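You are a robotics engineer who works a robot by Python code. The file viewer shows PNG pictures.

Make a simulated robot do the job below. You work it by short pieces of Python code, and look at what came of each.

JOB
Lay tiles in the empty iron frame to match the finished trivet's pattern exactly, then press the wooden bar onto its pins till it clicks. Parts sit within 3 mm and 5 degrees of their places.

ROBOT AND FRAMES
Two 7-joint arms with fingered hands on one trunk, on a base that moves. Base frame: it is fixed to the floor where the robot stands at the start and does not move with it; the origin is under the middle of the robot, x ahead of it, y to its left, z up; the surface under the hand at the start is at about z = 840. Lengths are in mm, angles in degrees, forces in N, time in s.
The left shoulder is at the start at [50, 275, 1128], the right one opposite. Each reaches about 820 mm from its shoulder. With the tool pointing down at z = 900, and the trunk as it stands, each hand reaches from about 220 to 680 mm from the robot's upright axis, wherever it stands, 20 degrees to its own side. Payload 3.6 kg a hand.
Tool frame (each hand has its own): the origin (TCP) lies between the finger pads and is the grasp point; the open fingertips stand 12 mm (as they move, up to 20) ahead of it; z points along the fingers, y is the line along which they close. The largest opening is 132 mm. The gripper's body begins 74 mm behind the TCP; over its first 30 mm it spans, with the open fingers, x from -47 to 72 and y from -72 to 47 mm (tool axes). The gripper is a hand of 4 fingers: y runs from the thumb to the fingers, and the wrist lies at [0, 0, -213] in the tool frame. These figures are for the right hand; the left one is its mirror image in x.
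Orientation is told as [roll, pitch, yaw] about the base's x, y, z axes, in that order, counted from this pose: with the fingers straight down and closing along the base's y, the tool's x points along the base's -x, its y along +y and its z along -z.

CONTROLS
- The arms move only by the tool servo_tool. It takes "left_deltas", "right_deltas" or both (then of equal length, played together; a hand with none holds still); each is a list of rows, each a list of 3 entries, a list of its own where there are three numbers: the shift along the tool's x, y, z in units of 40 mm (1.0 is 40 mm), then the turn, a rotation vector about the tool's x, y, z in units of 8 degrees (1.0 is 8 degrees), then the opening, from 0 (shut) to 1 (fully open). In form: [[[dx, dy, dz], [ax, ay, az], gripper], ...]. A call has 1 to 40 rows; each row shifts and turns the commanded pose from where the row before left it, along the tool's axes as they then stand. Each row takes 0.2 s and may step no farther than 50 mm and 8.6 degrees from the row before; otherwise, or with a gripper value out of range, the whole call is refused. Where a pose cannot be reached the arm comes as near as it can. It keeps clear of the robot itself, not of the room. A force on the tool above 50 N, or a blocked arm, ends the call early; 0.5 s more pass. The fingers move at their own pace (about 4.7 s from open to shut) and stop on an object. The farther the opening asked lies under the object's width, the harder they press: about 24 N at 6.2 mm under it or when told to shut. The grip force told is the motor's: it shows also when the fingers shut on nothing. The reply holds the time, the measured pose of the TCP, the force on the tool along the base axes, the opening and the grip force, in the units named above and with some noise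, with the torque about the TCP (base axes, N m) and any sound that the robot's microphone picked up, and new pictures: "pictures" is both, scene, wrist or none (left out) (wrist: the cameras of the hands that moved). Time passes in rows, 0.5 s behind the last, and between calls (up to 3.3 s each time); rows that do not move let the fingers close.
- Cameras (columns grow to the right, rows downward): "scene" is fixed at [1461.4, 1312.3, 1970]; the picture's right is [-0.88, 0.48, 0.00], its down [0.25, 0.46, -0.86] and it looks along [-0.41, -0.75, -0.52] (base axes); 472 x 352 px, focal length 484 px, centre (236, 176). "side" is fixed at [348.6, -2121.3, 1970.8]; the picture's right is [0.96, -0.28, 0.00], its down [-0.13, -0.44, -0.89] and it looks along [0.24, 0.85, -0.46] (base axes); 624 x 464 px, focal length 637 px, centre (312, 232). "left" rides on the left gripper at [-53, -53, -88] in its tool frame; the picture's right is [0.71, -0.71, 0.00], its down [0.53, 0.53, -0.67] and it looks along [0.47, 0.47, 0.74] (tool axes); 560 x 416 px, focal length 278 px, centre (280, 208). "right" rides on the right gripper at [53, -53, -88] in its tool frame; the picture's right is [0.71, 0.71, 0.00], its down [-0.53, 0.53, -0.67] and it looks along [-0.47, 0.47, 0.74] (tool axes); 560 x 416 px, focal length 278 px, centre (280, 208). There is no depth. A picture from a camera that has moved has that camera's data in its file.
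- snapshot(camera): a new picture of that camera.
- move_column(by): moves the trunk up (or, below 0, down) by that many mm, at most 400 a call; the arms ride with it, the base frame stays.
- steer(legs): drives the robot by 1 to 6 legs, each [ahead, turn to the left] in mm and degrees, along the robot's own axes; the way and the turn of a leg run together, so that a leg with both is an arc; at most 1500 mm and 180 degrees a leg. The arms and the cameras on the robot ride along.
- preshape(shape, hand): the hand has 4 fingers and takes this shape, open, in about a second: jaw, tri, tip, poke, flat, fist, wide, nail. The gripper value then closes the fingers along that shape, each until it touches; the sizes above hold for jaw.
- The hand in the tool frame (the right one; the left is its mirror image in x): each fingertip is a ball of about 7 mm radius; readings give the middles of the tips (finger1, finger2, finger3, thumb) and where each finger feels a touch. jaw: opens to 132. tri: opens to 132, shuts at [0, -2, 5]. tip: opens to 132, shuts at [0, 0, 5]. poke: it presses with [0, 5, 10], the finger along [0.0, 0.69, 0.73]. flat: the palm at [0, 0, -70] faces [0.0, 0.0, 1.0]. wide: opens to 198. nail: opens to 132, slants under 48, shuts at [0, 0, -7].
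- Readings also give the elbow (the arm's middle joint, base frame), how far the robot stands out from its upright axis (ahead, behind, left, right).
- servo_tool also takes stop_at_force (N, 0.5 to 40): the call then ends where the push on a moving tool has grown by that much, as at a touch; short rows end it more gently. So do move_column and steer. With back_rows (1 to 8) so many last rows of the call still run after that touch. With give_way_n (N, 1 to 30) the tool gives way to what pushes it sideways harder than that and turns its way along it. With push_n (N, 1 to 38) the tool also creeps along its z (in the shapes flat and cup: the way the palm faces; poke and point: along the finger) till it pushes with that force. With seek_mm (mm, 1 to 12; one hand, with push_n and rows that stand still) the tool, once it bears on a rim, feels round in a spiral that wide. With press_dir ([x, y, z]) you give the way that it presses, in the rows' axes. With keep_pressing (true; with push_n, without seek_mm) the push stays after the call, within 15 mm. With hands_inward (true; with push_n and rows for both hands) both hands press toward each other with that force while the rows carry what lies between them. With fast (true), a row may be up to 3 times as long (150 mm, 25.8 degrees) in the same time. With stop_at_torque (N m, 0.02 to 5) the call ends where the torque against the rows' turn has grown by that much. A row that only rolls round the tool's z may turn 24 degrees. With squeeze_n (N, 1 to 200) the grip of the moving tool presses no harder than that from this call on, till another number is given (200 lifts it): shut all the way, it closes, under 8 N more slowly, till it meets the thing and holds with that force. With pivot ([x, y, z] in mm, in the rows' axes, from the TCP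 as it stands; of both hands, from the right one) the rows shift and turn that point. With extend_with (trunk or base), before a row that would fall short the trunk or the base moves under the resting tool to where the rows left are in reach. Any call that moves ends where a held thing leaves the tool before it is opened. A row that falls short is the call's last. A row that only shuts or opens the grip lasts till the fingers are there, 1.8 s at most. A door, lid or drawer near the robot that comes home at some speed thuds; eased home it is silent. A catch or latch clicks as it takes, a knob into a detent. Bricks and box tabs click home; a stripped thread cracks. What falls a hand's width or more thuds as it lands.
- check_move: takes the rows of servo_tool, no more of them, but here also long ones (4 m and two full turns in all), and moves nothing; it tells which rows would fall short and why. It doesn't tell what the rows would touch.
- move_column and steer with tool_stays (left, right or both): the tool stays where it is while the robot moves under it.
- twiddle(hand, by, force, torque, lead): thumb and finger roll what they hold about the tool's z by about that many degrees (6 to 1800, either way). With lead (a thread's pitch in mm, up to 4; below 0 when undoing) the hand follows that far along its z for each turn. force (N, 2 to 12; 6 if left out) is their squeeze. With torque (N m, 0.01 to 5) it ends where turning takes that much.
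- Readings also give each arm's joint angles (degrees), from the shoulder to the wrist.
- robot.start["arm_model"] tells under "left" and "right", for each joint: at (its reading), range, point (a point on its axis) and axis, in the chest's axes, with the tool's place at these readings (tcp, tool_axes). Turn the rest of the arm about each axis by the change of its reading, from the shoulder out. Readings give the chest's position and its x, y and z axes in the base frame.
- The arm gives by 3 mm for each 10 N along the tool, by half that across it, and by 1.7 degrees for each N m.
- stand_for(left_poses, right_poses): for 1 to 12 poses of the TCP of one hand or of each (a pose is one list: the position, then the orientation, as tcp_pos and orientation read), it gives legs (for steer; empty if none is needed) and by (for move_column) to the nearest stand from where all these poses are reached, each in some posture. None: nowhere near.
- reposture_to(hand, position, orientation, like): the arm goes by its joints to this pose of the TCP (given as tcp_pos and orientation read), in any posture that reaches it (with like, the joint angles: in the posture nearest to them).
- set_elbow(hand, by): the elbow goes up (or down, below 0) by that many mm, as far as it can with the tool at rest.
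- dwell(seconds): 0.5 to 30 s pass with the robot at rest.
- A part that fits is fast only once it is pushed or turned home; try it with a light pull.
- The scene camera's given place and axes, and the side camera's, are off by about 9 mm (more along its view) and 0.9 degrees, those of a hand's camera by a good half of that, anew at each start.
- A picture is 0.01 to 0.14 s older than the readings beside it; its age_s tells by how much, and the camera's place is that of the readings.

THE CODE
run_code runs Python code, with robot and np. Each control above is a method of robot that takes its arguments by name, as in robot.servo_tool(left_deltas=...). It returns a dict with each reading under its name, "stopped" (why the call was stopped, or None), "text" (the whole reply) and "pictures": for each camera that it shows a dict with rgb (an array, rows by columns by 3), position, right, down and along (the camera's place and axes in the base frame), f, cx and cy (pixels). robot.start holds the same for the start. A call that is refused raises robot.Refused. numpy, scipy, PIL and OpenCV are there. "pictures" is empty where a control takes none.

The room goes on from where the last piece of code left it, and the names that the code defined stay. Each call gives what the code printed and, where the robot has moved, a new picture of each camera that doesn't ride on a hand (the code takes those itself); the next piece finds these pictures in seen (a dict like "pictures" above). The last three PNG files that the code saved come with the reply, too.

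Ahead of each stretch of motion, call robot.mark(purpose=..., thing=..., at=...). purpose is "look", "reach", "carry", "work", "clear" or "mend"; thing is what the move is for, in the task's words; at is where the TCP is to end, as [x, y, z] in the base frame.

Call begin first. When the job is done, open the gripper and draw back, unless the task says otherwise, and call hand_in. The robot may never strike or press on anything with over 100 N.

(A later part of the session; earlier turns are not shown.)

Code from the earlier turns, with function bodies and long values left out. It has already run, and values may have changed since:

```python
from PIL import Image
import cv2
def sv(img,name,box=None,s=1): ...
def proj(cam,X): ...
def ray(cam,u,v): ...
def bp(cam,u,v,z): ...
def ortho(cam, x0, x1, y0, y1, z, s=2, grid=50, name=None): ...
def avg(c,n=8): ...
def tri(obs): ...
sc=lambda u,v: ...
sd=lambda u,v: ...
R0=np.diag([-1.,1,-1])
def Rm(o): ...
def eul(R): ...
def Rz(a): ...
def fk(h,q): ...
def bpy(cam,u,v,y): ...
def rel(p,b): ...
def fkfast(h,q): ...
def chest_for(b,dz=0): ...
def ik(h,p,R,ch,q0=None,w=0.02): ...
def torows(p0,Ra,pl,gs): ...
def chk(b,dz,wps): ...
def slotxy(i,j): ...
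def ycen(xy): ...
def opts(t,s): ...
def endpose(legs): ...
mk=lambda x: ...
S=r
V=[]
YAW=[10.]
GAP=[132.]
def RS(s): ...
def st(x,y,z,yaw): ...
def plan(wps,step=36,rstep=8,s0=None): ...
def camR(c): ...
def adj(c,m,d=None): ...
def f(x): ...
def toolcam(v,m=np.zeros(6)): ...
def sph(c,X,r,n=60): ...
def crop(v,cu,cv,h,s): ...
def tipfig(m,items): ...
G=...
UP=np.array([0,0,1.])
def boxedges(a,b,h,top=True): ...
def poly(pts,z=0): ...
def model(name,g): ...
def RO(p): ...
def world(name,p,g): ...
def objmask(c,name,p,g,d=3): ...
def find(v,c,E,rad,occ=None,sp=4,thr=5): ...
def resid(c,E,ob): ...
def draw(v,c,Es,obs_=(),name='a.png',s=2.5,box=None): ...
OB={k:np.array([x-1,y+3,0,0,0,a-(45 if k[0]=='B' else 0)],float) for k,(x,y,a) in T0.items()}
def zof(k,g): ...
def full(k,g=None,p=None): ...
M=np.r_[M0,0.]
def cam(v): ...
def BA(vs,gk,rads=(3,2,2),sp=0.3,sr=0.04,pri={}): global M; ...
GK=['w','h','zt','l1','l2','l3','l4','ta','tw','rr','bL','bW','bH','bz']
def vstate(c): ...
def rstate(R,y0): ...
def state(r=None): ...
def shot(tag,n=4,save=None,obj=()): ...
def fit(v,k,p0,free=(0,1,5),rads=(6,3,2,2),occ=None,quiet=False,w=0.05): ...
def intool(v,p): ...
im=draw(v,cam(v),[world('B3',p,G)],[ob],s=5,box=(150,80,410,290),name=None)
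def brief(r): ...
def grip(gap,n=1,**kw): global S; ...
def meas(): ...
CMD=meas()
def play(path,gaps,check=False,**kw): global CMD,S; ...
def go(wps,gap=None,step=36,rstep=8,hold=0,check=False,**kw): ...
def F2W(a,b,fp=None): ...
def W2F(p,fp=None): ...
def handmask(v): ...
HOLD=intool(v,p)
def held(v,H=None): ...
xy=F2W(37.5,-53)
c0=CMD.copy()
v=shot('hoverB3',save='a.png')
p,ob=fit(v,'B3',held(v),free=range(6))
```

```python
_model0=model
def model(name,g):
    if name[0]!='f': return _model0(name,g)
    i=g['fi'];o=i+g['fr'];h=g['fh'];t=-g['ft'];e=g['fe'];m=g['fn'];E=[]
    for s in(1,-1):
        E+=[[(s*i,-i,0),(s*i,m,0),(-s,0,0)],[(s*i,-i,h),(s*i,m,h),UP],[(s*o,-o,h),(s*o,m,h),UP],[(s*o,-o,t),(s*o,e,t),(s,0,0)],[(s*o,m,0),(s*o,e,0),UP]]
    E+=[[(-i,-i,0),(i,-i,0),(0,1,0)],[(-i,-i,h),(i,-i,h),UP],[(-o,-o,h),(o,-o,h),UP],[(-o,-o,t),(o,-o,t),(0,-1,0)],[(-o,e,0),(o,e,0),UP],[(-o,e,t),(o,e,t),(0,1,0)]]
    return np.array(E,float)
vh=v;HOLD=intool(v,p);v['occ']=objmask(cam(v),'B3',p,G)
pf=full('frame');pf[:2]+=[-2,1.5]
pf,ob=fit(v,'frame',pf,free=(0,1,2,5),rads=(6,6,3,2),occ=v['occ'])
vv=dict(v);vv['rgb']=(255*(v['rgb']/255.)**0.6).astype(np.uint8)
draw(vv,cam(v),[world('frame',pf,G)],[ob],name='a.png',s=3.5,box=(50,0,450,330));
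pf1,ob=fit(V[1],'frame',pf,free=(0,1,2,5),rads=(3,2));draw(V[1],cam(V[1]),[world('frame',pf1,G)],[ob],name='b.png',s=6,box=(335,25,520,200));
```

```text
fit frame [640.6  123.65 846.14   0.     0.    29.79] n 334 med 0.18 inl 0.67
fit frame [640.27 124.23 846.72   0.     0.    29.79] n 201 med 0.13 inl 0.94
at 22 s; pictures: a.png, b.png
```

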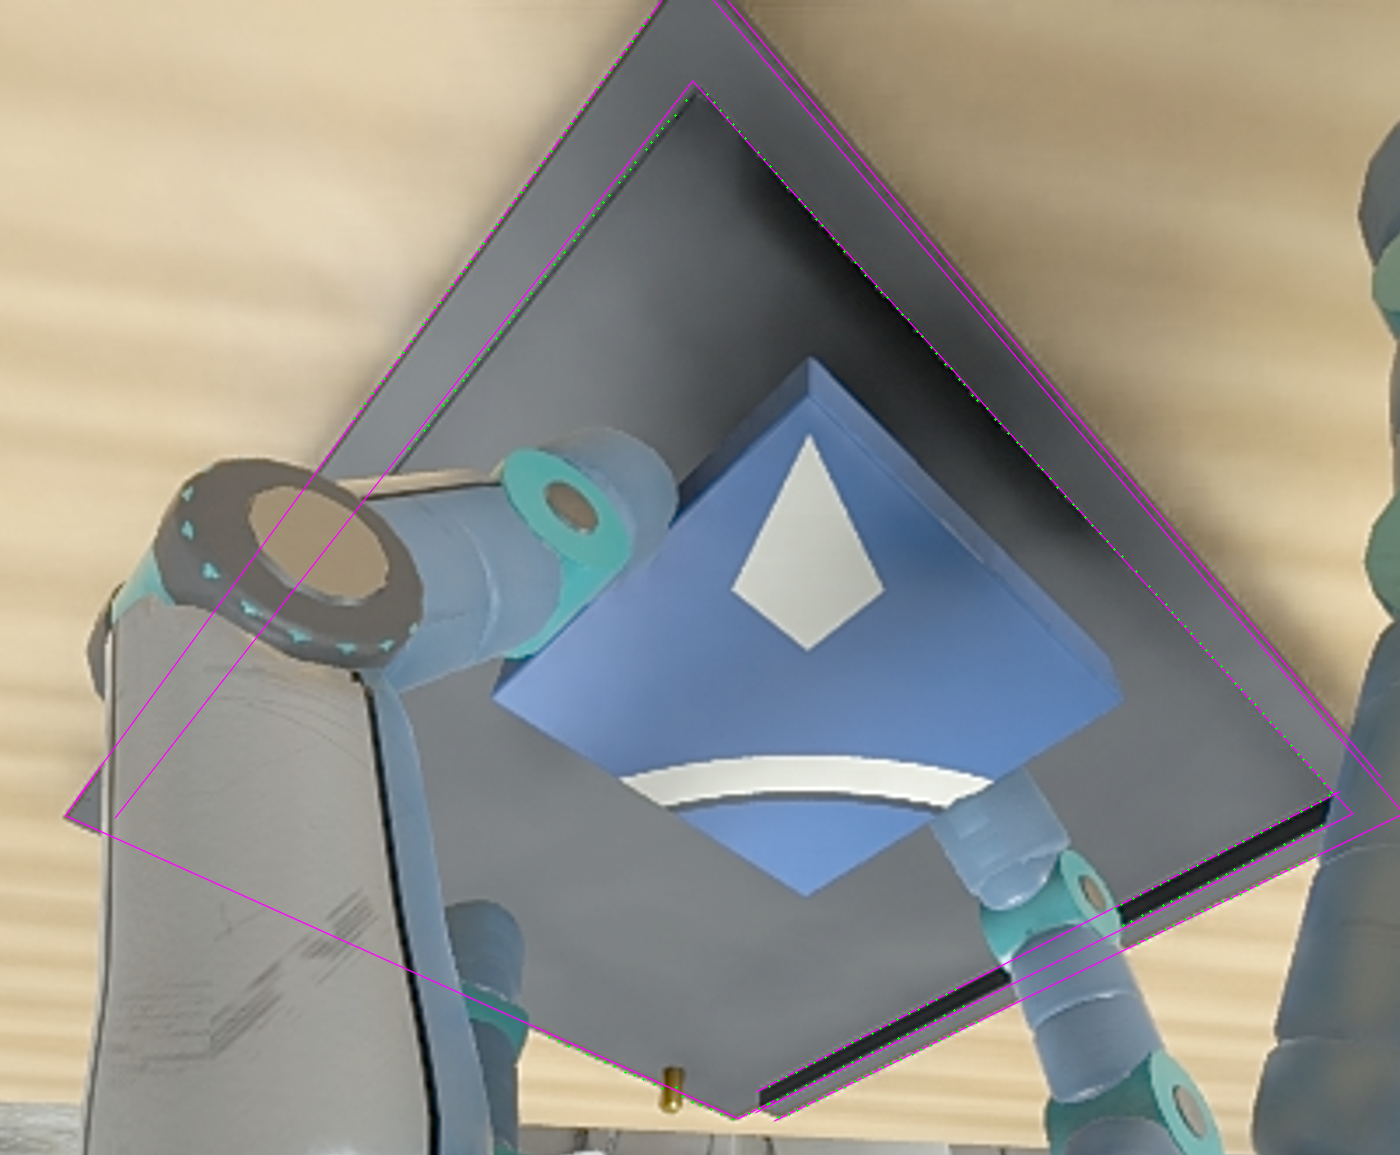

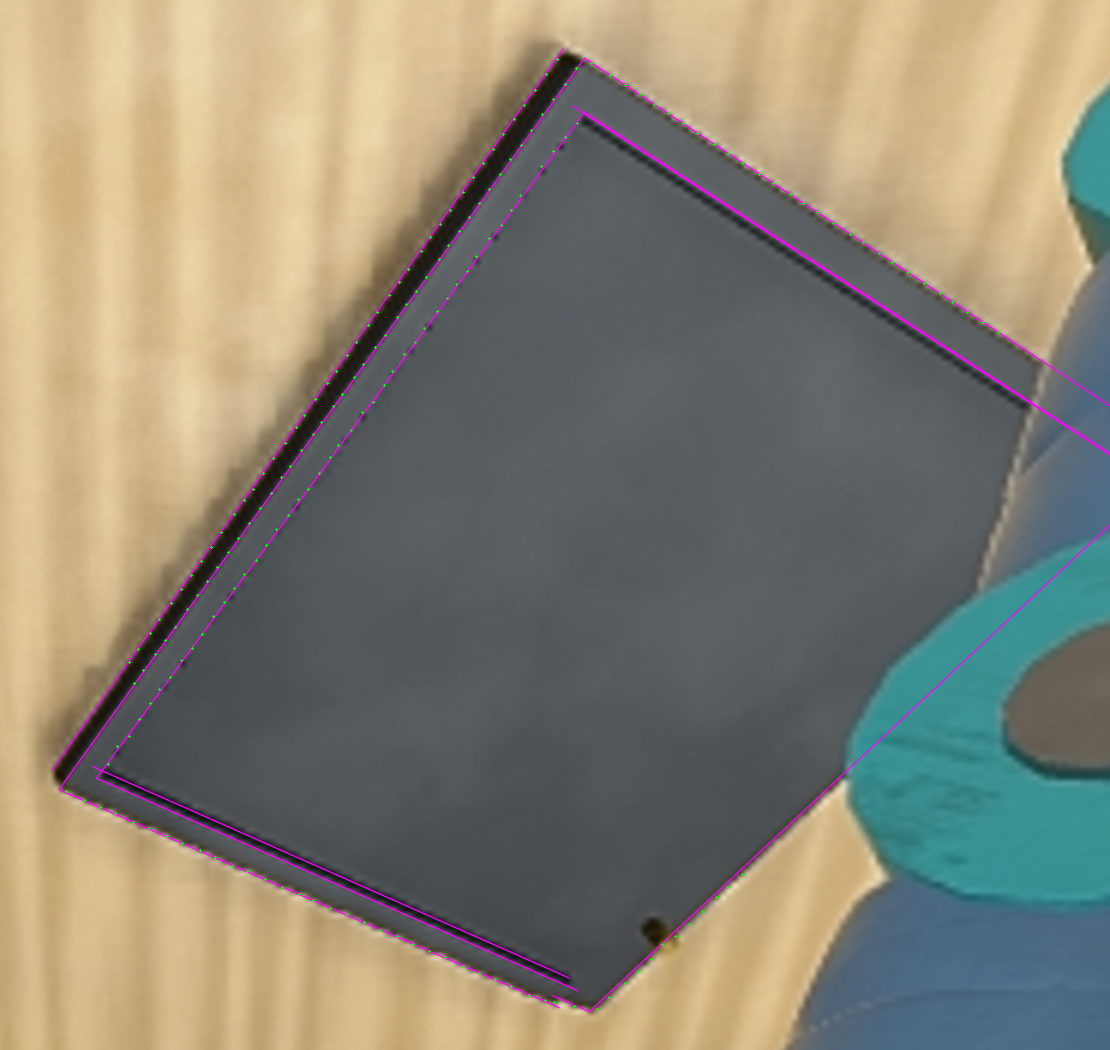

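```python
G.update(fi=83.1,fr=7.9,fz=846.3);OB['frame']=st(640.5,123.9,0,29.79);vh['obj']=['frame']
va=[x for x in V if x['tag']=='atB3'][0];va['obj']=['B3','Y3','B2','bar','Y1'];va['d'][:2]=[-1.7,1.8];va.pop('mask',None)
D=BA([V[0],V[1],V[2],V[3],va,vh],GK+['fi','fr','fh','ft','fz','fe'],sp=1.0,sr=0.1,pri={'bL':(182,0.3)})
p,ob=fit(vh,'B3',held(vh),free=range(6));HOLD=intool(vh,p);print(HOLD[0],W2F(p),p[2]-G['h']-G['fz'])
for vv,uv in[(vh,(50+673/3.5,1072/3.5)),(V[1],(335+654/6,25+930/6))]: print('pin',W2F(bp(cam(vv),*uv,G['fz'])))
```

```text
M [-1.82 -0.2  -0.18  0.1   0.62  0.21 -0.05] +- [0.36 0.53 0.48 0.07 0.13 0.15 0.15]
{'w': '54.67+-0.13', 'h': '8.62+-0.08', 'zt': '862.57+-0.67', 'l1': '34.56+-0.22', 'l2': '7.62+-0.22', 'l3': '16.05+-0.17', 'l4': '8.44+-0.10', 'ta': '1.29+-0.53', 'tw': '13.92+-0.26', 'rr': '69.25+-0.07', 'bL': '181.97+-0.27', 'bW': '15.93+-0.09', 'bH': '14.61+-0.09', 'bz': '861.63+-0.69', 'fi': '83.47+-0.36', 'fr': '7.57+-0.07', 'fh': '5.37+-0.14', 'ft': '3.05+-0.70', 'fz': '846.42+-1.27', 'fe': '100.31+-0.58'}
start [ 0.1   0.07  0.55  0.02 -0.03 -0.01] med 0.12
stand [-0.09 -0.15 -0.17 -0.02 -0.01  0.02] med 0.07
way1 [ 0.13 -0.4  -0.58 -0.03 -0.    0.01] med 0.08
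preB3 [ 0.69 -0.69  0.4  -0.05 -0.01 -0.01] med 0.07
atB3 [-0.99  1.05 -0.36  0.03  0.04  0.02] med 0.09
hoverB3 [ 0.09  0.15  0.18 -0.    0.01 -0.02] med 0.1
{'B1': array([ 766.19, -226.  ,   72.13]), 'B2': array([ 635.97, -287.64, -174.08]), 'B3': array([ 507.28, -364.76, -108.8 ]), 'B4': array([ 561.28, -497.16,   91.31]), 'G': array([ 727.2 , -328.5 ,  -18.02]), 'P': array([ 677.61, -192.12,   70.22]), 'R': array([ 686.21, -437.16,  -21.76]), 'Y1': array([ 587.92, -162.18,   66.12]), 'Y2': array([ 549.76, -261.06, -114.82]), 'Y3': array([ 603.44, -402.84,  161.23]), 'Y4': array([ 647.2 , -534.83,  -24.  ]), 'bar': array([ 446.12, -280.45,   69.14]), 'frame': array([640.5 , 123.78,  29.79])}
fit B3 [695.71  96.03 889.65  -0.98  -0.68 -60.18] n 221 med 0.14 inl 0.81
[-1.09  0.74  2.35] [ 34.12 -51.51] 34.61274408692361
pin [-59.81  91.51]
pin [60.48 93.03]
at 22 s; pictures: none, as the robot has not moved
```

```python
PL={}   # placed tiles in frame coordinates (a,b,ztop over floor,0,0,angle)
def toF(p,pf): return np.r_[W2F(p,pf),p[2]-pf[2],(Rz(-pf[5])@[p[3],p[4],0])[:2],p[5]-pf[5]]
def frF(q,pf): return np.r_[F2W(q[0],q[1],pf),q[2]+pf[2],(Rz(pf[5])@[q[3],q[4],0])[:2],q[5]+pf[5]]
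def gam(v): o=dict(v);o['rgb']=(255*(v['rgb']/255.)**0.7).astype(np.uint8);return o
def look(tag,k=None,name='a.png',tiles=True,pf0=None):
    global HOLD,PF,TF,HF
    v=shot(tag);c=cam(v);occ=np.zeros((416,560),bool);Es=[];obs_=[];pf=full('frame') if pf0 is None else pf0
    if k:
        p,ob=fit(v,k,held(v),free=range(6),rads=(3,2,2),quiet=True);HOLD=intool(v,p);occ|=objmask(c,k,p,G);Es.append(world(k,p,G));obs_.append(ob)
    for rads in[(7,5),(3,2,2)]:
        oc=occ.copy()
        for t,q in PL.items(): oc|=objmask(c,t,frF(q,pf),G,d=1)
        pf,ob=fit(v,'frame',pf,free=(0,1,2,5),rads=rads,occ=oc,quiet=len(rads)==2)
    Es.append(world('frame',pf,G));obs_.append(ob);PF=pf;HF=toF(v['st'],pf);v['occ']=oc;v['pf']=pf;print('hand in frame',HF)
    if k: TF=toF(p,pf);print('held',k,TF,'in tool',HOLD[0])
    if tiles:
        for t,q in list(PL.items()):
            pt=frF(q,pf);p2,ob=fit(v,t,pt,occ=occ,rads=(5,3,2,2),quiet=True,w=0.3)
            if len(ob)>25:
                r=resid(c,world(t,p2,G),ob);print('  placed',t,toF(p2,pf)[[0,1,5]],'n',len(ob),'inl %.2f'%np.mean(abs(r)<0.5));Es.append(world(t,p2,G));obs_.append(ob);v.setdefault('pl',{})[t]=toF(p2,pf)
    if name: draw(gam(v),c,Es,obs_,name=name,s=3,box=(40,0,500,370))
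    return v
def dF(da=0,db=0,dz=0,dyaw=0): return np.r_[Rz(OB['frame'][5])@[da,db,dz],0,0,dyaw]
TF=toF(p,full('frame'))
go([CMD+dF(37.5-TF[0],-55-TF[1],G['h']+9-TF[2],0)],step=12)
look('lowB3','B3');
```

```text
CMD [703.6   96.13 864.39   0.     0.   119.7 ] rows 4
t 23.4 stop: None | cam [700.79  96.75 866.02   0.09  -0.09 119.84] read [702.3, 94.2, 867.2] F [-0.2, -0.1, -0.9] T [0.01, 0.01, 0.03] gap 50.0 grip 7.4 tips [[76.1, 0.2, 4.0], [0.6, 32.9, 5.6], [-75.0, 0.3, 4.0], [0.2, -31.5, 4.1]] q [  71   46  -85  104 -103   73   53] {'right_touch': [None, [-0.4, 28.2, 5.0], None, [0.1, -27.0, 4.4]]}
fit frame [640.42 123.83 845.73   0.     0.    29.79] n 339 med 0.18 inl 0.78
hand in frame [ 38.93 -53.5   20.29   0.04  -0.12  90.05]
held B3 [ 38.23 -52.52  17.97  -0.97  -0.16 -90.  ] in tool [-0.98  0.71  2.32]
at 23 s; pictures: scene, side, a.png
```

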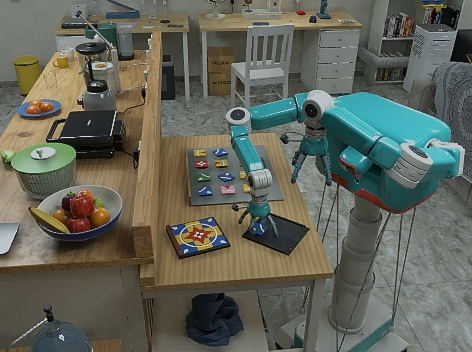

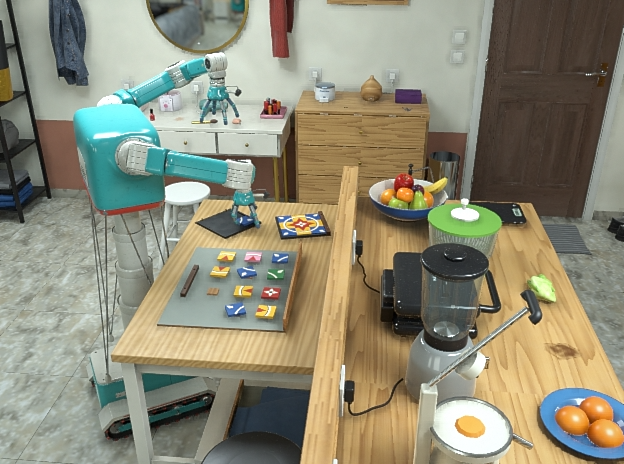

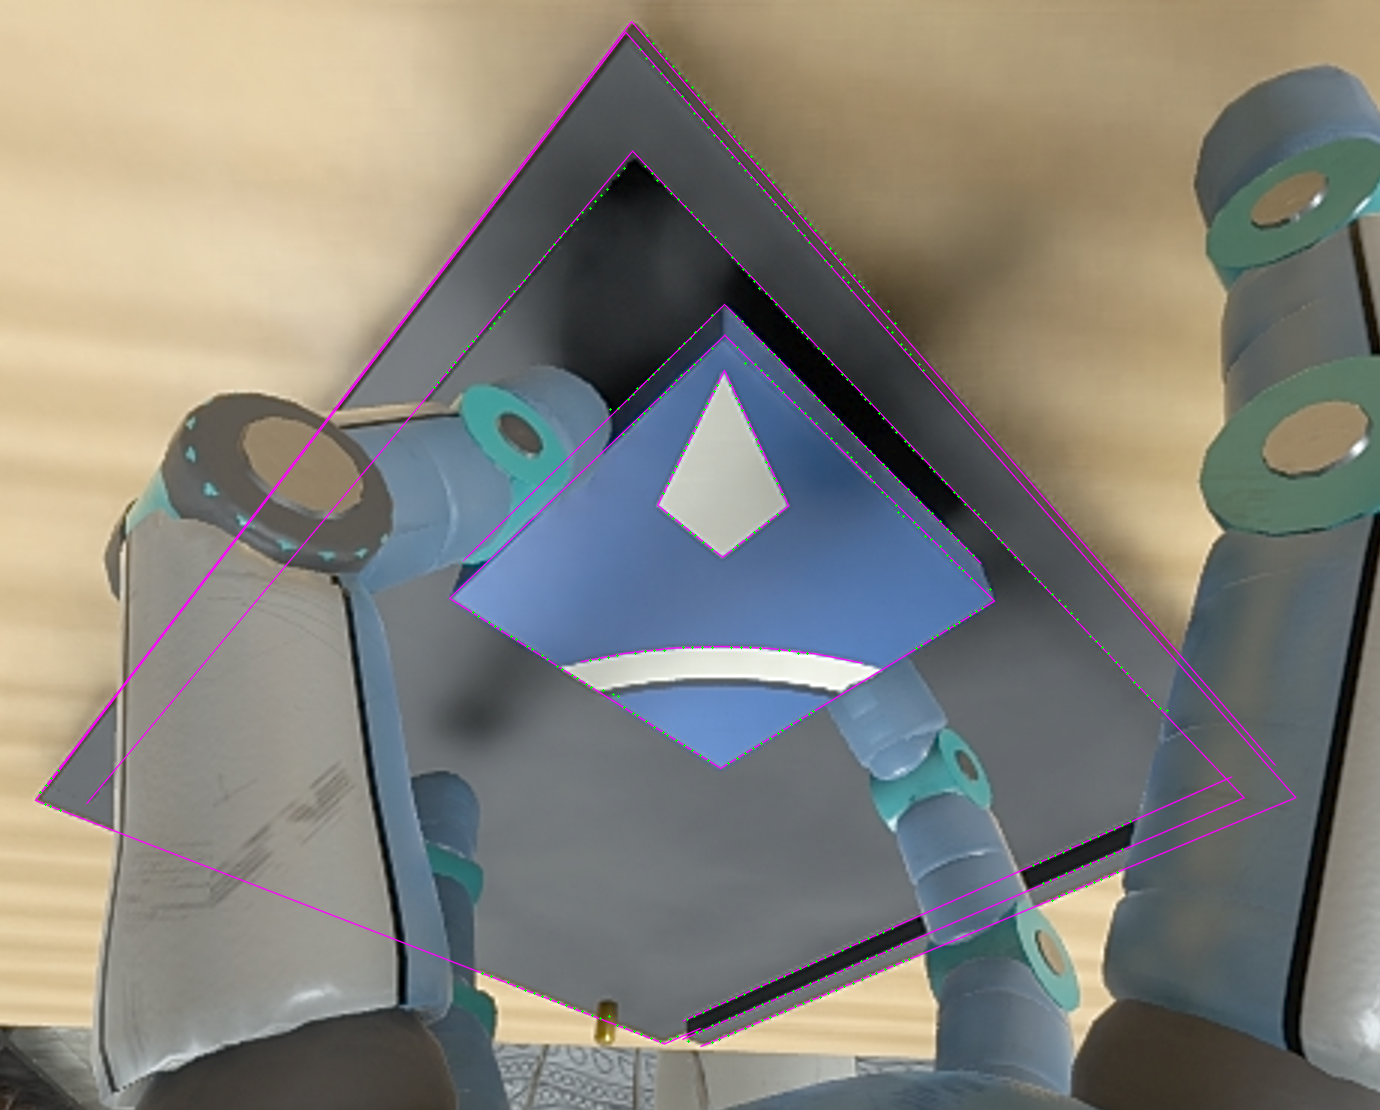

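```python
go([CMD+dF(-0.7,-1.5,-5),CMD+dF(-0.7,-3,-8.8)],step=2,stop_at_force=2.5)
look('downB3','B3');
```

```text
CMD [701.22  93.57 859.42   0.12  -0.02 119.92] rows 7
t 25.4 stop: stopped in row 7 (right hand): the force on the tool changed by as much as was asked; the commanded pose now lies on the row's line, as far along as the tool got | cam [701.35  93.95 860.04   0.1    0.   119.85] read [701.1, 93.2, 858.8] F [-0.7, 0.0, -0.2] T [0.01, 0.01, 0.03] gap 50.0 grip 7.5 tips [[76.1, 0.2, 4.0], [0.6, 32.9, 5.6], [-75.0, 0.3, 4.0], [0.2, -31.5, 4.1]] q [  70   46  -85  103 -103   72   53] {'right_touch': [None, [-0.2, 28.8, 4.9], None, [-0.4, -26.6, 5.0]], 'stopped in row 7 (right hand)': "the force on the tool changed by as much as was asked; the commanded pose now lies on the row's line, as far along as the tool got"}
fit frame [641.63 123.45 846.73   0.     0.    29.82] n 350 med 0.17 inl 0.80
hand in frame [ 37.15 -55.29  13.3    0.09  -0.05  90.03]
held B3 [ 36.41 -54.29  10.94  -0.9   -0.01 -90.01] in tool [-1.    0.73  2.37]
at 25 s; pictures: scene, side, a.png
```

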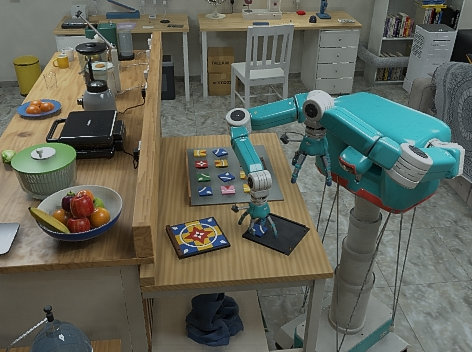

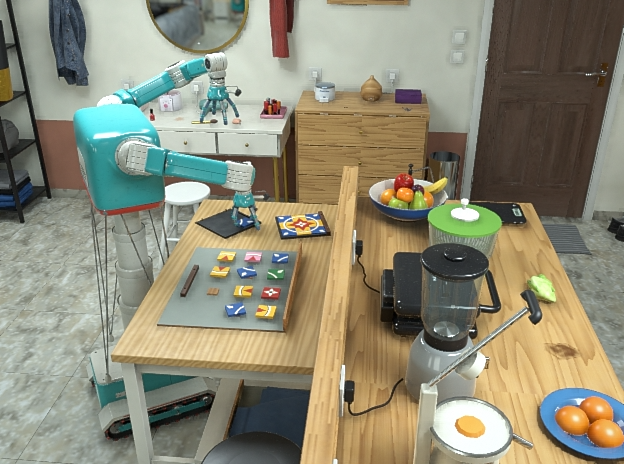

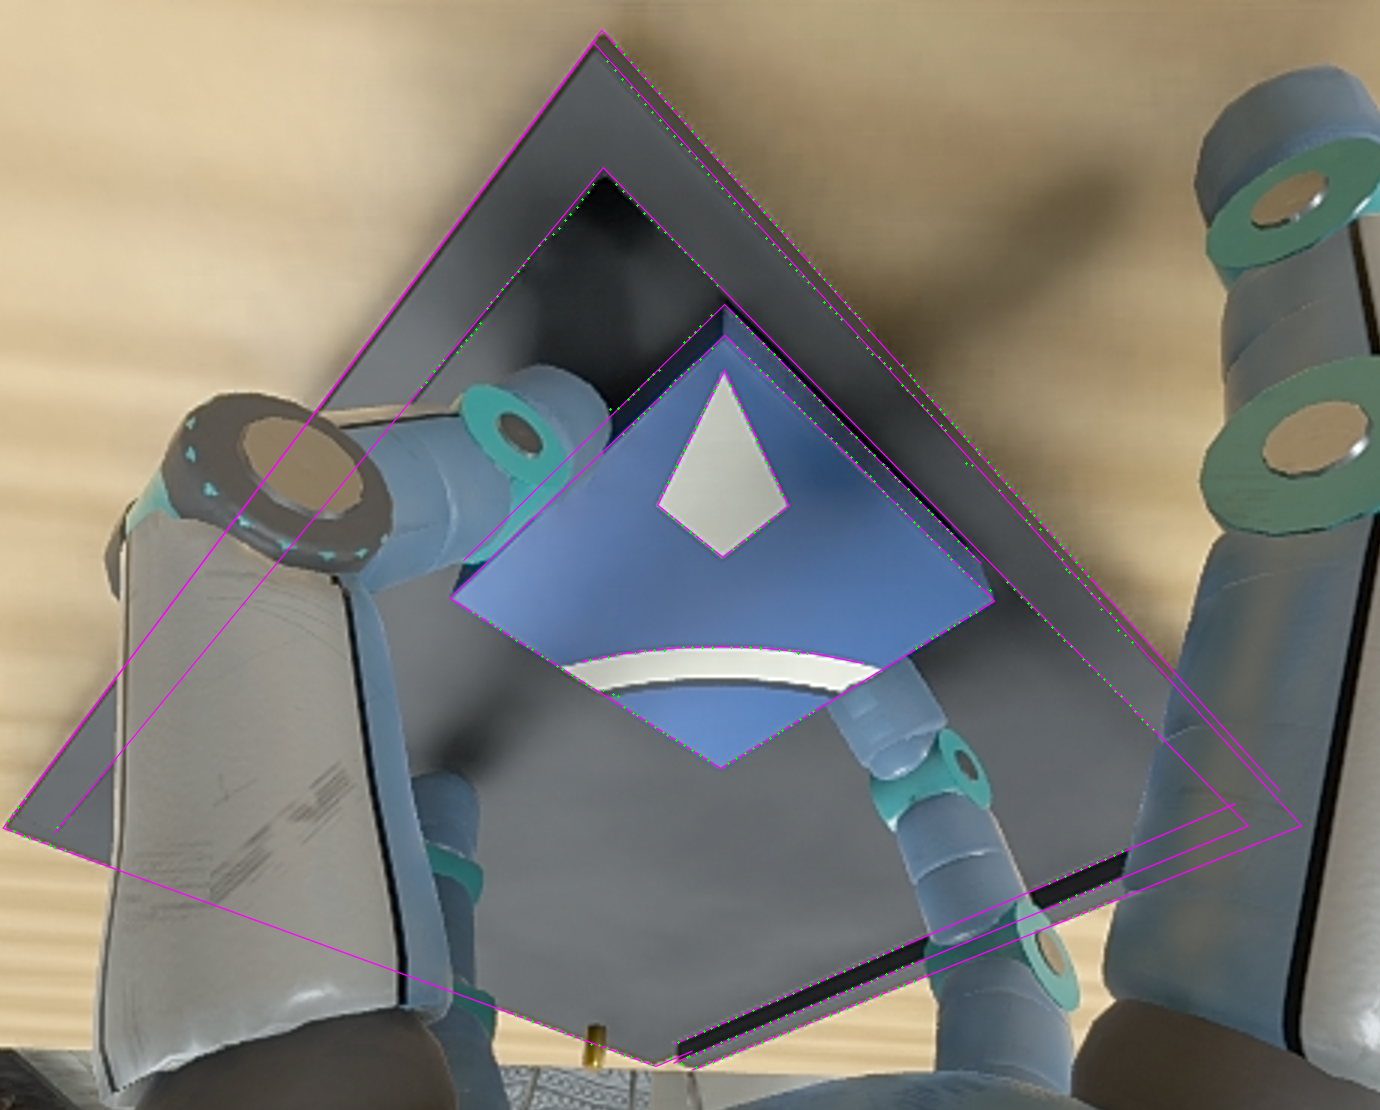

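```python
go([CMD+dF(0.5,-1.6,-0.7)],step=2,hold=2)
look('downB3b','B3',name=None)
grip(61,2)
PL['B3']=np.r_[TF[:2],G['h'],0,0,TF[5]]
look('relB3');
```

```text
CMD [702.45  92.43 858.72   0.12  -0.02 119.92] rows 5
t 26.7 stop: None | cam [702.44  93.19 859.17  -0.04  -0.01 119.95] read [703.8, 92.9, 859.7] F [-0.9, -0.9, 5.3] T [-0.05, 0.1, -0.02] gap 50.4 grip 9.7 tips [[76.1, 0.2, 4.0], [0.6, 32.9, 5.6], [-75.0, 0.3, 4.0], [-0.2, -31.4, 4.4]] q [  70   46  -85  103 -103   72   53] {'left_mean force': [0.03, 0.08, -0.38], 'right_mean force': [-1.81, -0.57, 5.38], 'right_touch': [None, [-0.2, 29.4, 7.7], None, [-0.2, -28.5, 5.7]]}
fit frame [639.63 122.97 845.5    0.     0.    30.31] n 254 med 0.25 inl 0.72
hand in frame [ 39.19 -57.4   13.67  -0.04   0.01  89.64]
held B3 [ 38.15 -56.33  11.39  -0.97   0.19 -90.36] in tool [-1.06  1.05  2.28]
t 28.7 stop: None | cam [702.58  93.08 859.17   0.02  -0.11 119.96] read [704.0, 92.8, 859.8] F [-0.9, 0.5, 1.4] T [-0.05, 0.04, 0.01] gap 63.6 grip 0.0 tips [[76.1, 0.2, 4.0], [-0.1, 38.3, 4.8], [-75.0, 0.3, 4.0], [0.0, -38.3, 4.7]] q [  70   46  -85  103 -103   72   53] {'left_mean force': [-0.1, -0.01, 0.0], 'right_mean force': [0.33, 0.24, 1.43], 'right_touch': [None, [0.9, 37.9, 13.9], None, None]}
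fit frame [639.35 122.21 845.08   0.     0.    30.75] n 270 med 0.44 inl 0.53
hand in frame [ 39.45 -57.36  14.09  -0.04  -0.11  89.21]
  placed B3 [ 38.7  -55.77 -90.86] n 259 inl 0.53
at 29 s; pictures: scene, side, a.png
```

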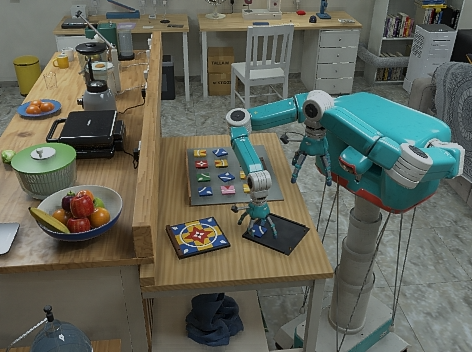

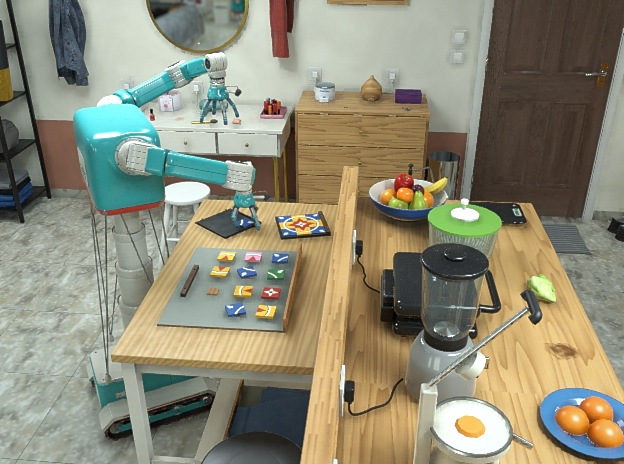

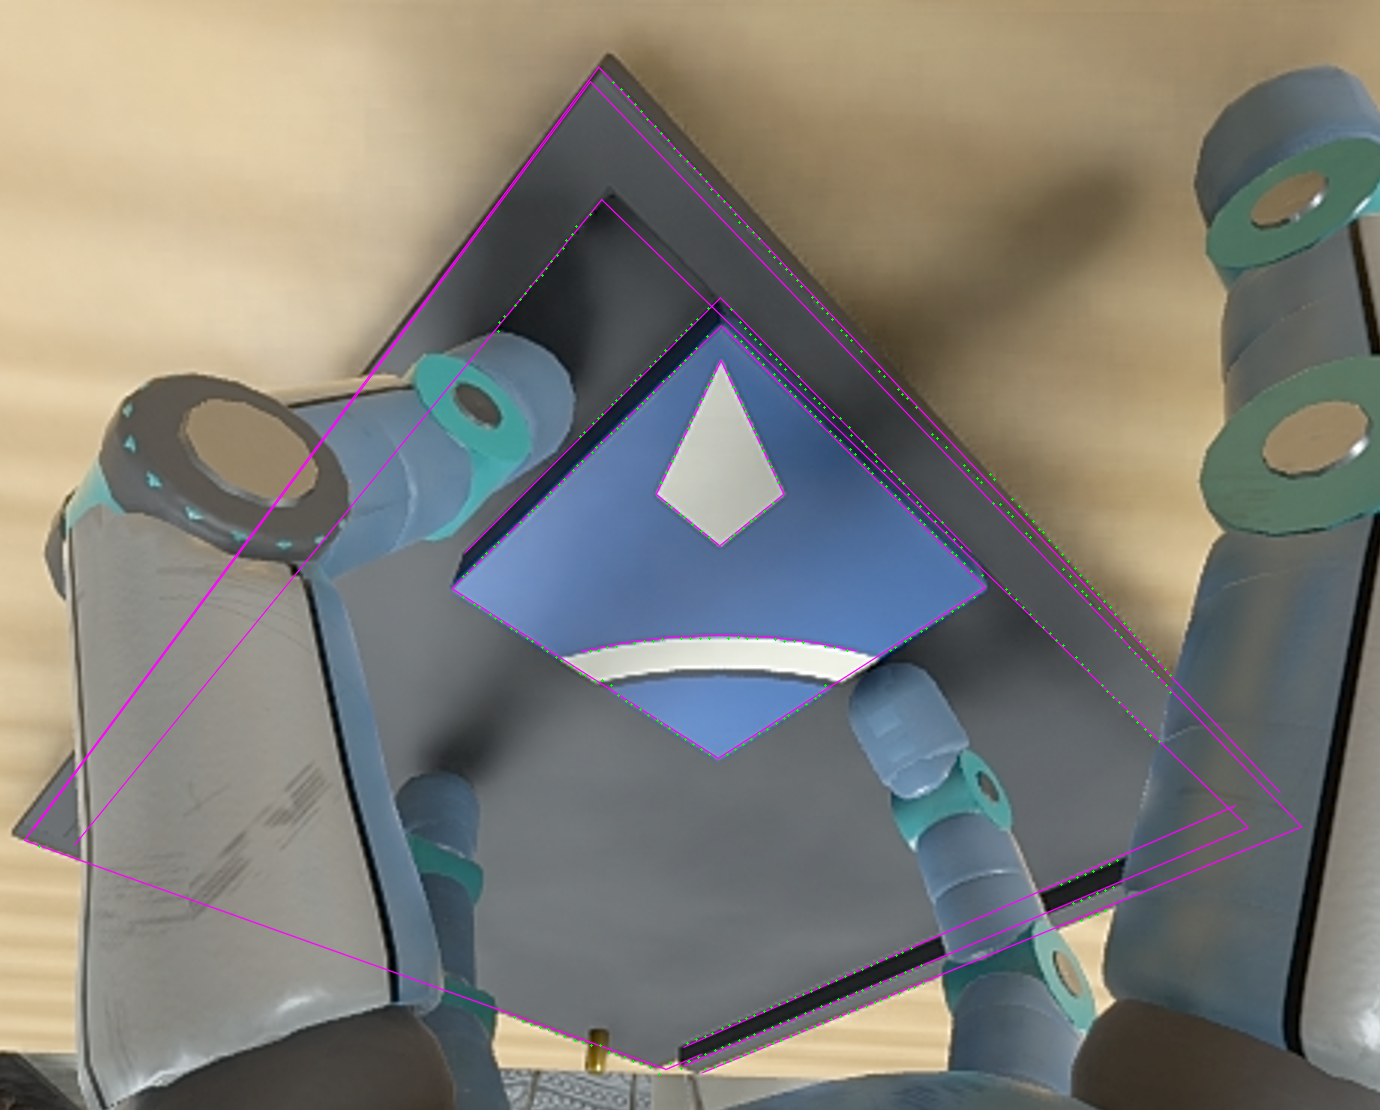

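```python
def fitframe(v,pf0,occ):
    c=cam(v);best=None
    for dx,dy,dz in [(0,0,0),(1.5,0,0),(-1.5,0,0),(0,1.5,0),(0,-1.5,0),(0,0,1.5),(0,0,-1.5),(2,2,0),(-2,2,0),(2,-2,0),(-2,-2,0)]:
        pf=pf0+[dx,dy,dz,0,0,0]
        for rads in[(4,3),(2,2)]:
            oc=occ.copy()
            for t,q in PL.items(): oc|=objmask(c,t,frF(q,pf),G,d=1)
            pf,ob=fit(v,'frame',pf,free=(0,1,2,5),rads=rads,occ=oc,quiet=True,w=0.3)
        sc_=np.sum(np.exp(-(resid(c,world('frame',pf,G),ob)/0.6)**2))-2*np.sum((pf-pf0)[:3]**2)
        if best is None or sc_>best[0]: best=(sc_,pf,ob,oc)
    print('frame',best[1][[0,1,2,5]],'score %.0f of %d'%(best[0],len(best[2])));return best[1:]
def look(tag,k=None,name='a.png',tiles=True,pf0=None):
    global HOLD,PF,TF,HF
    v=shot(tag);c=cam(v);occ=np.zeros((416,560),bool);Es=[];obs_=[];pf=full('frame') if pf0 is None else pf0
    if k:
        p,ob=fit(v,k,held(v),free=range(6),rads=(3,2,2),quiet=True);HOLD=intool(v,p);occ|=objmask(c,k,p,G);Es.append(world(k,p,G));obs_.append(ob)
    pf,ob,oc=fitframe(v,pf,occ)
    Es.append(world('frame',pf,G));obs_.append(ob);PF=pf;HF=toF(v['st'],pf);v['occ']=oc;v['pf']=pf;print('hand in frame',HF)
    if k: TF=toF(p,pf);print('held',k,TF,'in tool',HOLD[0])
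    if tiles:
        for t,q in list(PL.items()):
            pt=frF(q,pf);p2,ob=fit(v,t,pt,occ=occ,rads=(5,3,2,2),quiet=True,w=0.3)
            if len(ob)>25:
                r=resid(c,world(t,p2,G),ob);print('  placed',t,toF(p2,pf)[[0,1,5]],'n',len(ob),'inl %.2f'%np.mean(abs(r)<0.5));Es.append(world(t,p2,G));obs_.append(ob);v.setdefault('pl',{})[t]=toF(p2,pf)
    if name: draw(gam(v),c,Es,obs_,name=name,s=2.5,box=(20,0,520,380))
    return v
_hm=handmask
def handmask(v):
    if 'mask' in v: return v['mask']
    m=_hm(v).astype(np.uint8)
    if v['S']['right_fingertips'][0][0]<90: cv2.fillPoly(m,[np.array([(810,660),(820,595),(880,360),(875,300),(892,190),(870,100),(940,38),(1120,0),(1120,832)])//2],1)
    v['mask']=m>0;return v['mask']
v=look('relB3b',name=None);PL['B3']=v['pl']['B3']
def push(sgn,dist,tilt=10,lift=1.2,side=0.,gap=None,over=2.,force=2.,fast=4.5):
    # sgn +1: finger2 pushes (toward tool -y); -1: the thumb pushes. dist: the tip's travel till the tile is home
    c=CMD.copy();R=RS(c);T=np.array(S['right_fingertips'][1 if sgn>0 else 3]);piv=np.array([0,T[1]+sgn*1.5,6.3]);P0=c[:3]+R@piv
    d=-sgn*R[:,1];d[2]=0;d/=np.linalg.norm(d);ax=np.cross(d,UP);path=[]
    def at(t,s,l):
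        q=c.copy();q[3:5]+=ax[:2]*t;q[:3]=P0+d*s+UP*l+R[:,0]*side*s/dist-RS(q)@piv;return q
    nt=int(np.ceil(tilt/3.4))
    for i in range(1,nt+1): path.append(at(tilt*i/nt,2*(i/nt)**2,lift*min(1,2*i/nt)))
    n1=int(np.ceil((dist-2.5-2)/fast))
    for s in np.r_[np.linspace(2,dist-2.5,n1+1)[1:],np.arange(dist-1.7,dist+over+0.01,0.75)]: path.append(at(tilt,s,lift))
    return play(path,[GAP[0] if gap is None else gap]*len(path),stop_at_force=force)
q=PL['B3'];dist=(56.1-27.35)-(HF[0]-38.3+5.5);print(dist)
robot.mark(purpose='work',thing='blue corner tile',at=[*F2W(62,-56),867])
push(+1,dist)
PL['B3'][0]=56;v=look('pushB3')
```

```text
frame [640.7  122.15 845.89  29.91] score 244 of 331
hand in frame [ 39.15 -56.05  13.28  -0.03  -0.11  90.06]
  placed B3 [ 38.65 -54.88 -89.93] n 260 inl 0.86
22.396416749088807
CMD [702.65  91.61 861.73   1.78  -3.39 119.96] rows 12
t 29.8 stop: stopped in row 3 (right hand): the force on the tool changed by as much as was asked; the commanded pose now lies on the row's line, as far along as the tool got | cam [702.11  91.32 860.96   1.74  -3.43 119.92] read [703.2, 91.9, 862.5] F [0.8, -1.0, -0.6] T [-0.02, 0.02, 0.03] gap 59.7 grip 0.1 tips [[76.1, 0.2, 4.0], [0.0, 36.5, 4.8], [-75.0, 0.3, 4.0], [0.0, -36.6, 6.3]] q [  70   48  -85  106 -108   71   56] {'stopped in row 3 (right hand)': "the force on the tool changed by as much as was asked; the commanded pose now lies on the row's line, as far along as the tool got"}
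frame [640.14 121.81 845.01  29.92] score 258 of 340
hand in frame [ 38.5  -57.34  15.95  -0.21  -3.84  90.  ]
  placed B3 [ 57.   -54.88 -89.41] n 107 inl 0.59
at 30 s; pictures: scene, side, a.png
```

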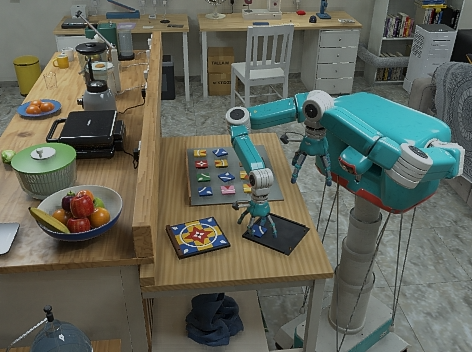

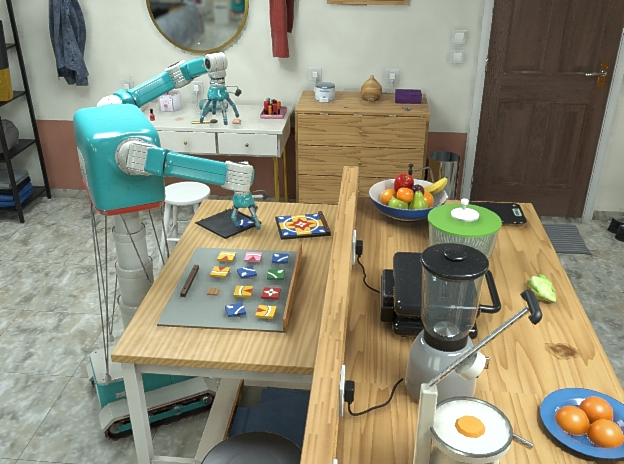

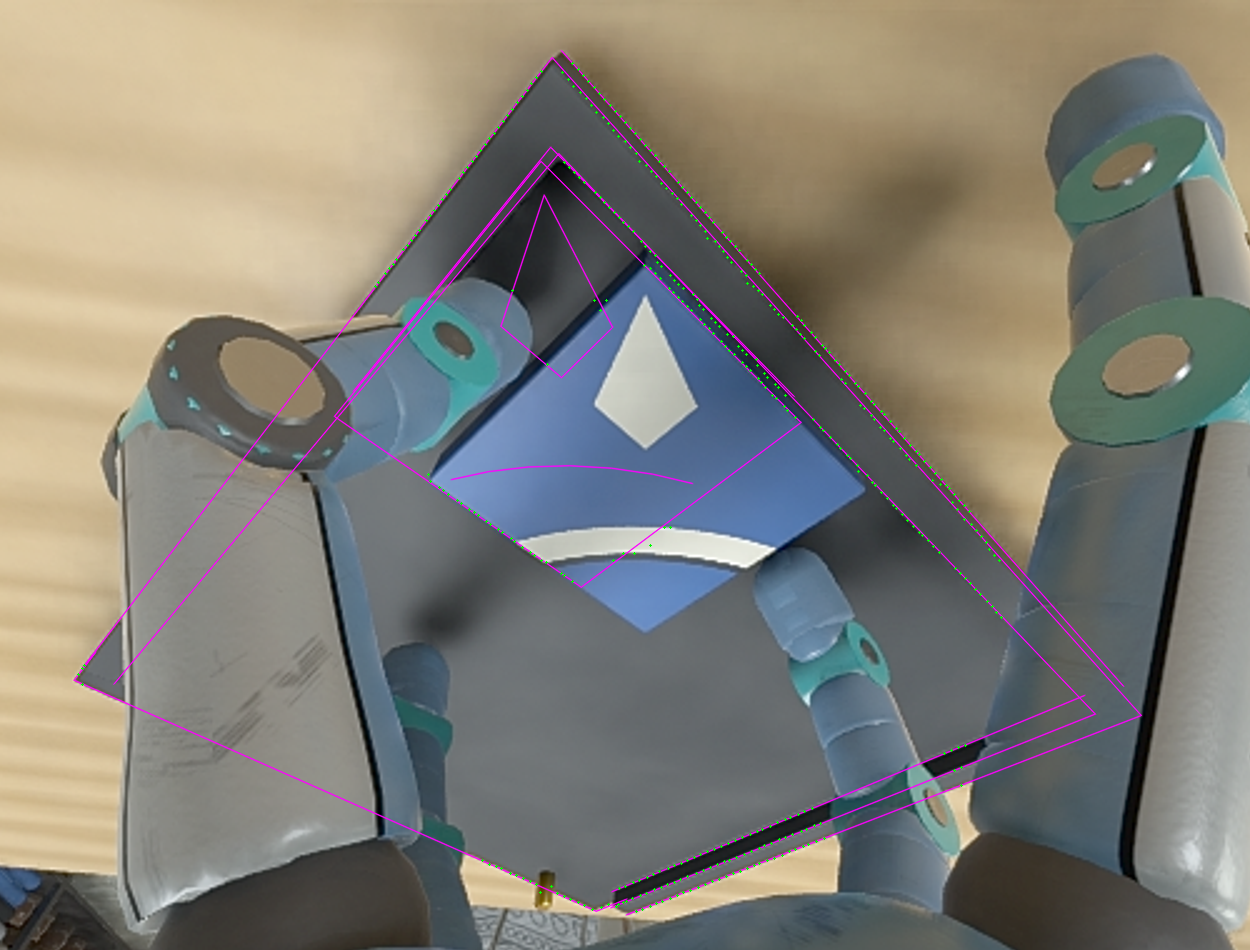

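```python
def push(sgn,dist,tilt=10,lift=1.0,side=0.,gap=None,force=5.,fast=4.5,creep=0.):
    c=CMD.copy();R=RS(c);T=np.array(S['right_fingertips'][1 if sgn>0 else 3]);piv=np.array([0,T[1]+sgn*1.5,6.3]);P0=c[:3]+R@piv
    d=-sgn*R[:,1];d[2]=0;d/=np.linalg.norm(d);ax=np.cross(d,UP);path=[]
    def at(t,s,l):
        q=c.copy();q[3:5]+=ax[:2]*t;q[:3]=P0+d*s+UP*l+R[:,0]*side*min(1,s/max(dist,1e-3))-RS(q)@piv;return q
    nt=int(np.ceil(tilt/3.4));s0=min(2,dist) if nt else 0
    for i in range(1,nt+1): path.append(at(tilt*i/nt,s0*(i/nt)**2,lift*min(1,2*i/nt)))
    n1=int(np.ceil((dist-s0)/fast))
    for s in np.r_[np.linspace(s0,dist,n1+1)[1:],np.arange(dist+0.7,dist+creep+0.01,0.7)]: path.append(at(tilt,s,lift))
    return play(path,[GAP[0] if gap is None else gap]*len(path),stop_at_force=force)
def tipF(k,v=None):
    v=v or V[-1];s=v['st'];return toF(np.r_[s[:3]+RS(s)@v['S']['right_fingertips'][k],0,0,0],v['pf'])[:3]
PL['B3'][0]=38.6;v=look('x',name=None);print(tipF(1),tipF(3))
push(+1,(55-27.35)-(tipF(1)[0]+5.5),tilt=6.5,lift=0.3)
PL['B3'][0]=55;v=look('pushB3');print(tipF(1),tipF(3))
```

```text
frame [640.11 121.8  845.    29.93] score 264 of 366
hand in frame [ 38.51 -57.35  15.96  -0.21  -3.84  89.99]
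  placed B3 [ 38.36 -54.98 -90.  ] n 236 inl 0.85
[  2.42 -57.37   8.72] [ 75.45 -57.38  12.12]
CMD [718.67 100.85 866.22   5.02  -9.02 119.96] rows 6
t 31.4 stop: None | cam [718.79 101.68 866.48   5.58  -9.11 119.93] read [719.3, 99.8, 867.7] F [-0.6, 0.2, 0.4] T [-0.02, 0.0, 0.01] gap 60.4 grip 0.1 tips [[95.4, 0.8, -8.8], [0.0, 36.5, 4.8], [-96.3, -0.2, -8.4], [0.0, -36.6, 6.3]] q [  69   49  -84  108 -114   67   58] {}
frame [640.68 123.08 846.06  29.95] score 115 of 169
hand in frame [ 56.99 -57.54  20.42   0.29 -10.68  89.97]
  placed B3 [ 54.62 -55.28 -89.04] n 179 inl 0.88
[ 22.01 -57.48   8.94] [ 94.13 -57.54  21.01]
at 32 s; pictures: scene, side, a.png
```

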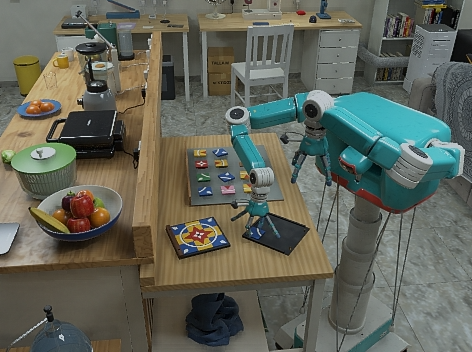

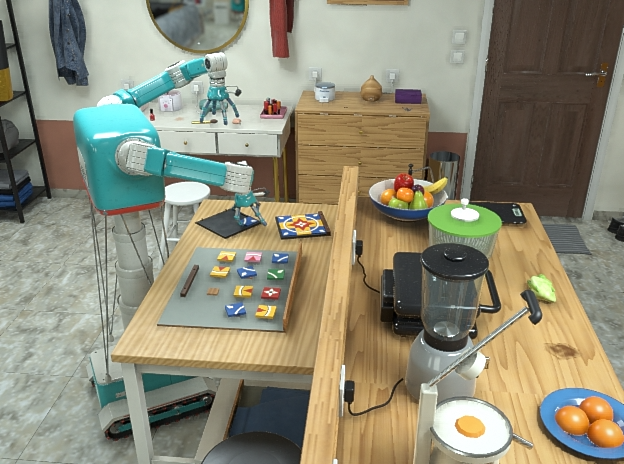

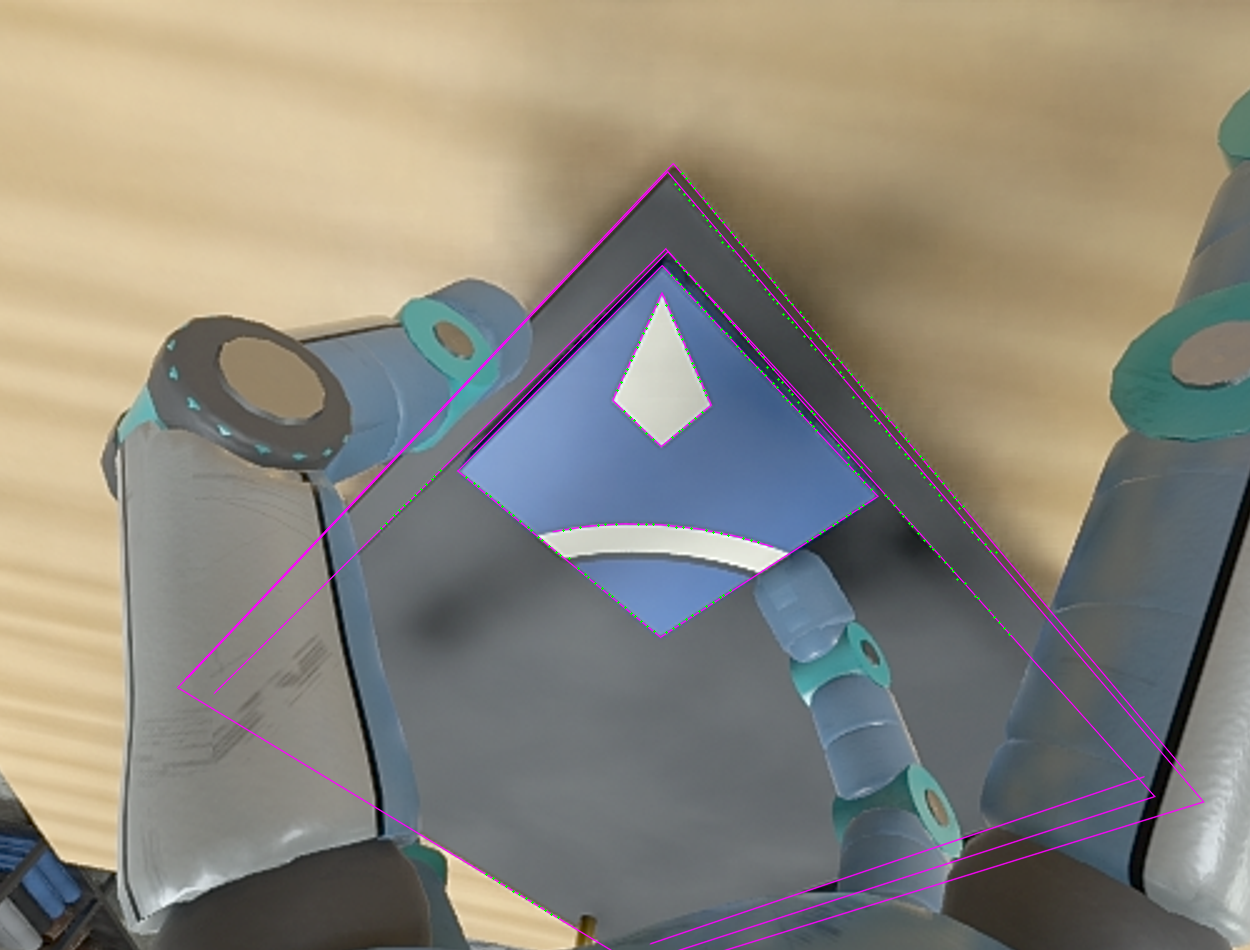

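```python
push(+1,1.2,tilt=0,lift=0,creep=1.5,force=2.2)
v=look('homeB3');print(tipF(1),tipF(3))
```

```text
CMD [720.92 102.15 866.22   5.02  -9.02 119.96] rows 3
t 32.4 stop: None | cam [721.22 104.79 865.85   5.47  -8.99 119.86] read [722.3, 103.7, 867.6] F [-1.2, -0.8, -0.3] T [-0.03, 0.01, 0.0] gap 61.2 grip 0.1 tips [[95.4, 0.8, -8.8], [0.1, 38.4, 4.8], [-96.3, -0.2, -8.4], [0.0, -36.6, 6.3]] q [  69   48  -84  107 -114   68   58] {'right_touch': [None, [-0.8, 32.9, 5.4], None, None]}
frame [641.59 123.58 845.52  29.84] score 90 of 131
hand in frame [ 59.72 -55.93  20.34   0.27 -10.52  90.02]
  placed B3 [ 55.59 -54.91 -89.99] n 190 inl 0.97
[ 22.84 -56.     8.61] [ 96.86 -55.9   20.82]
at 32 s; pictures: scene, side, a.png
```

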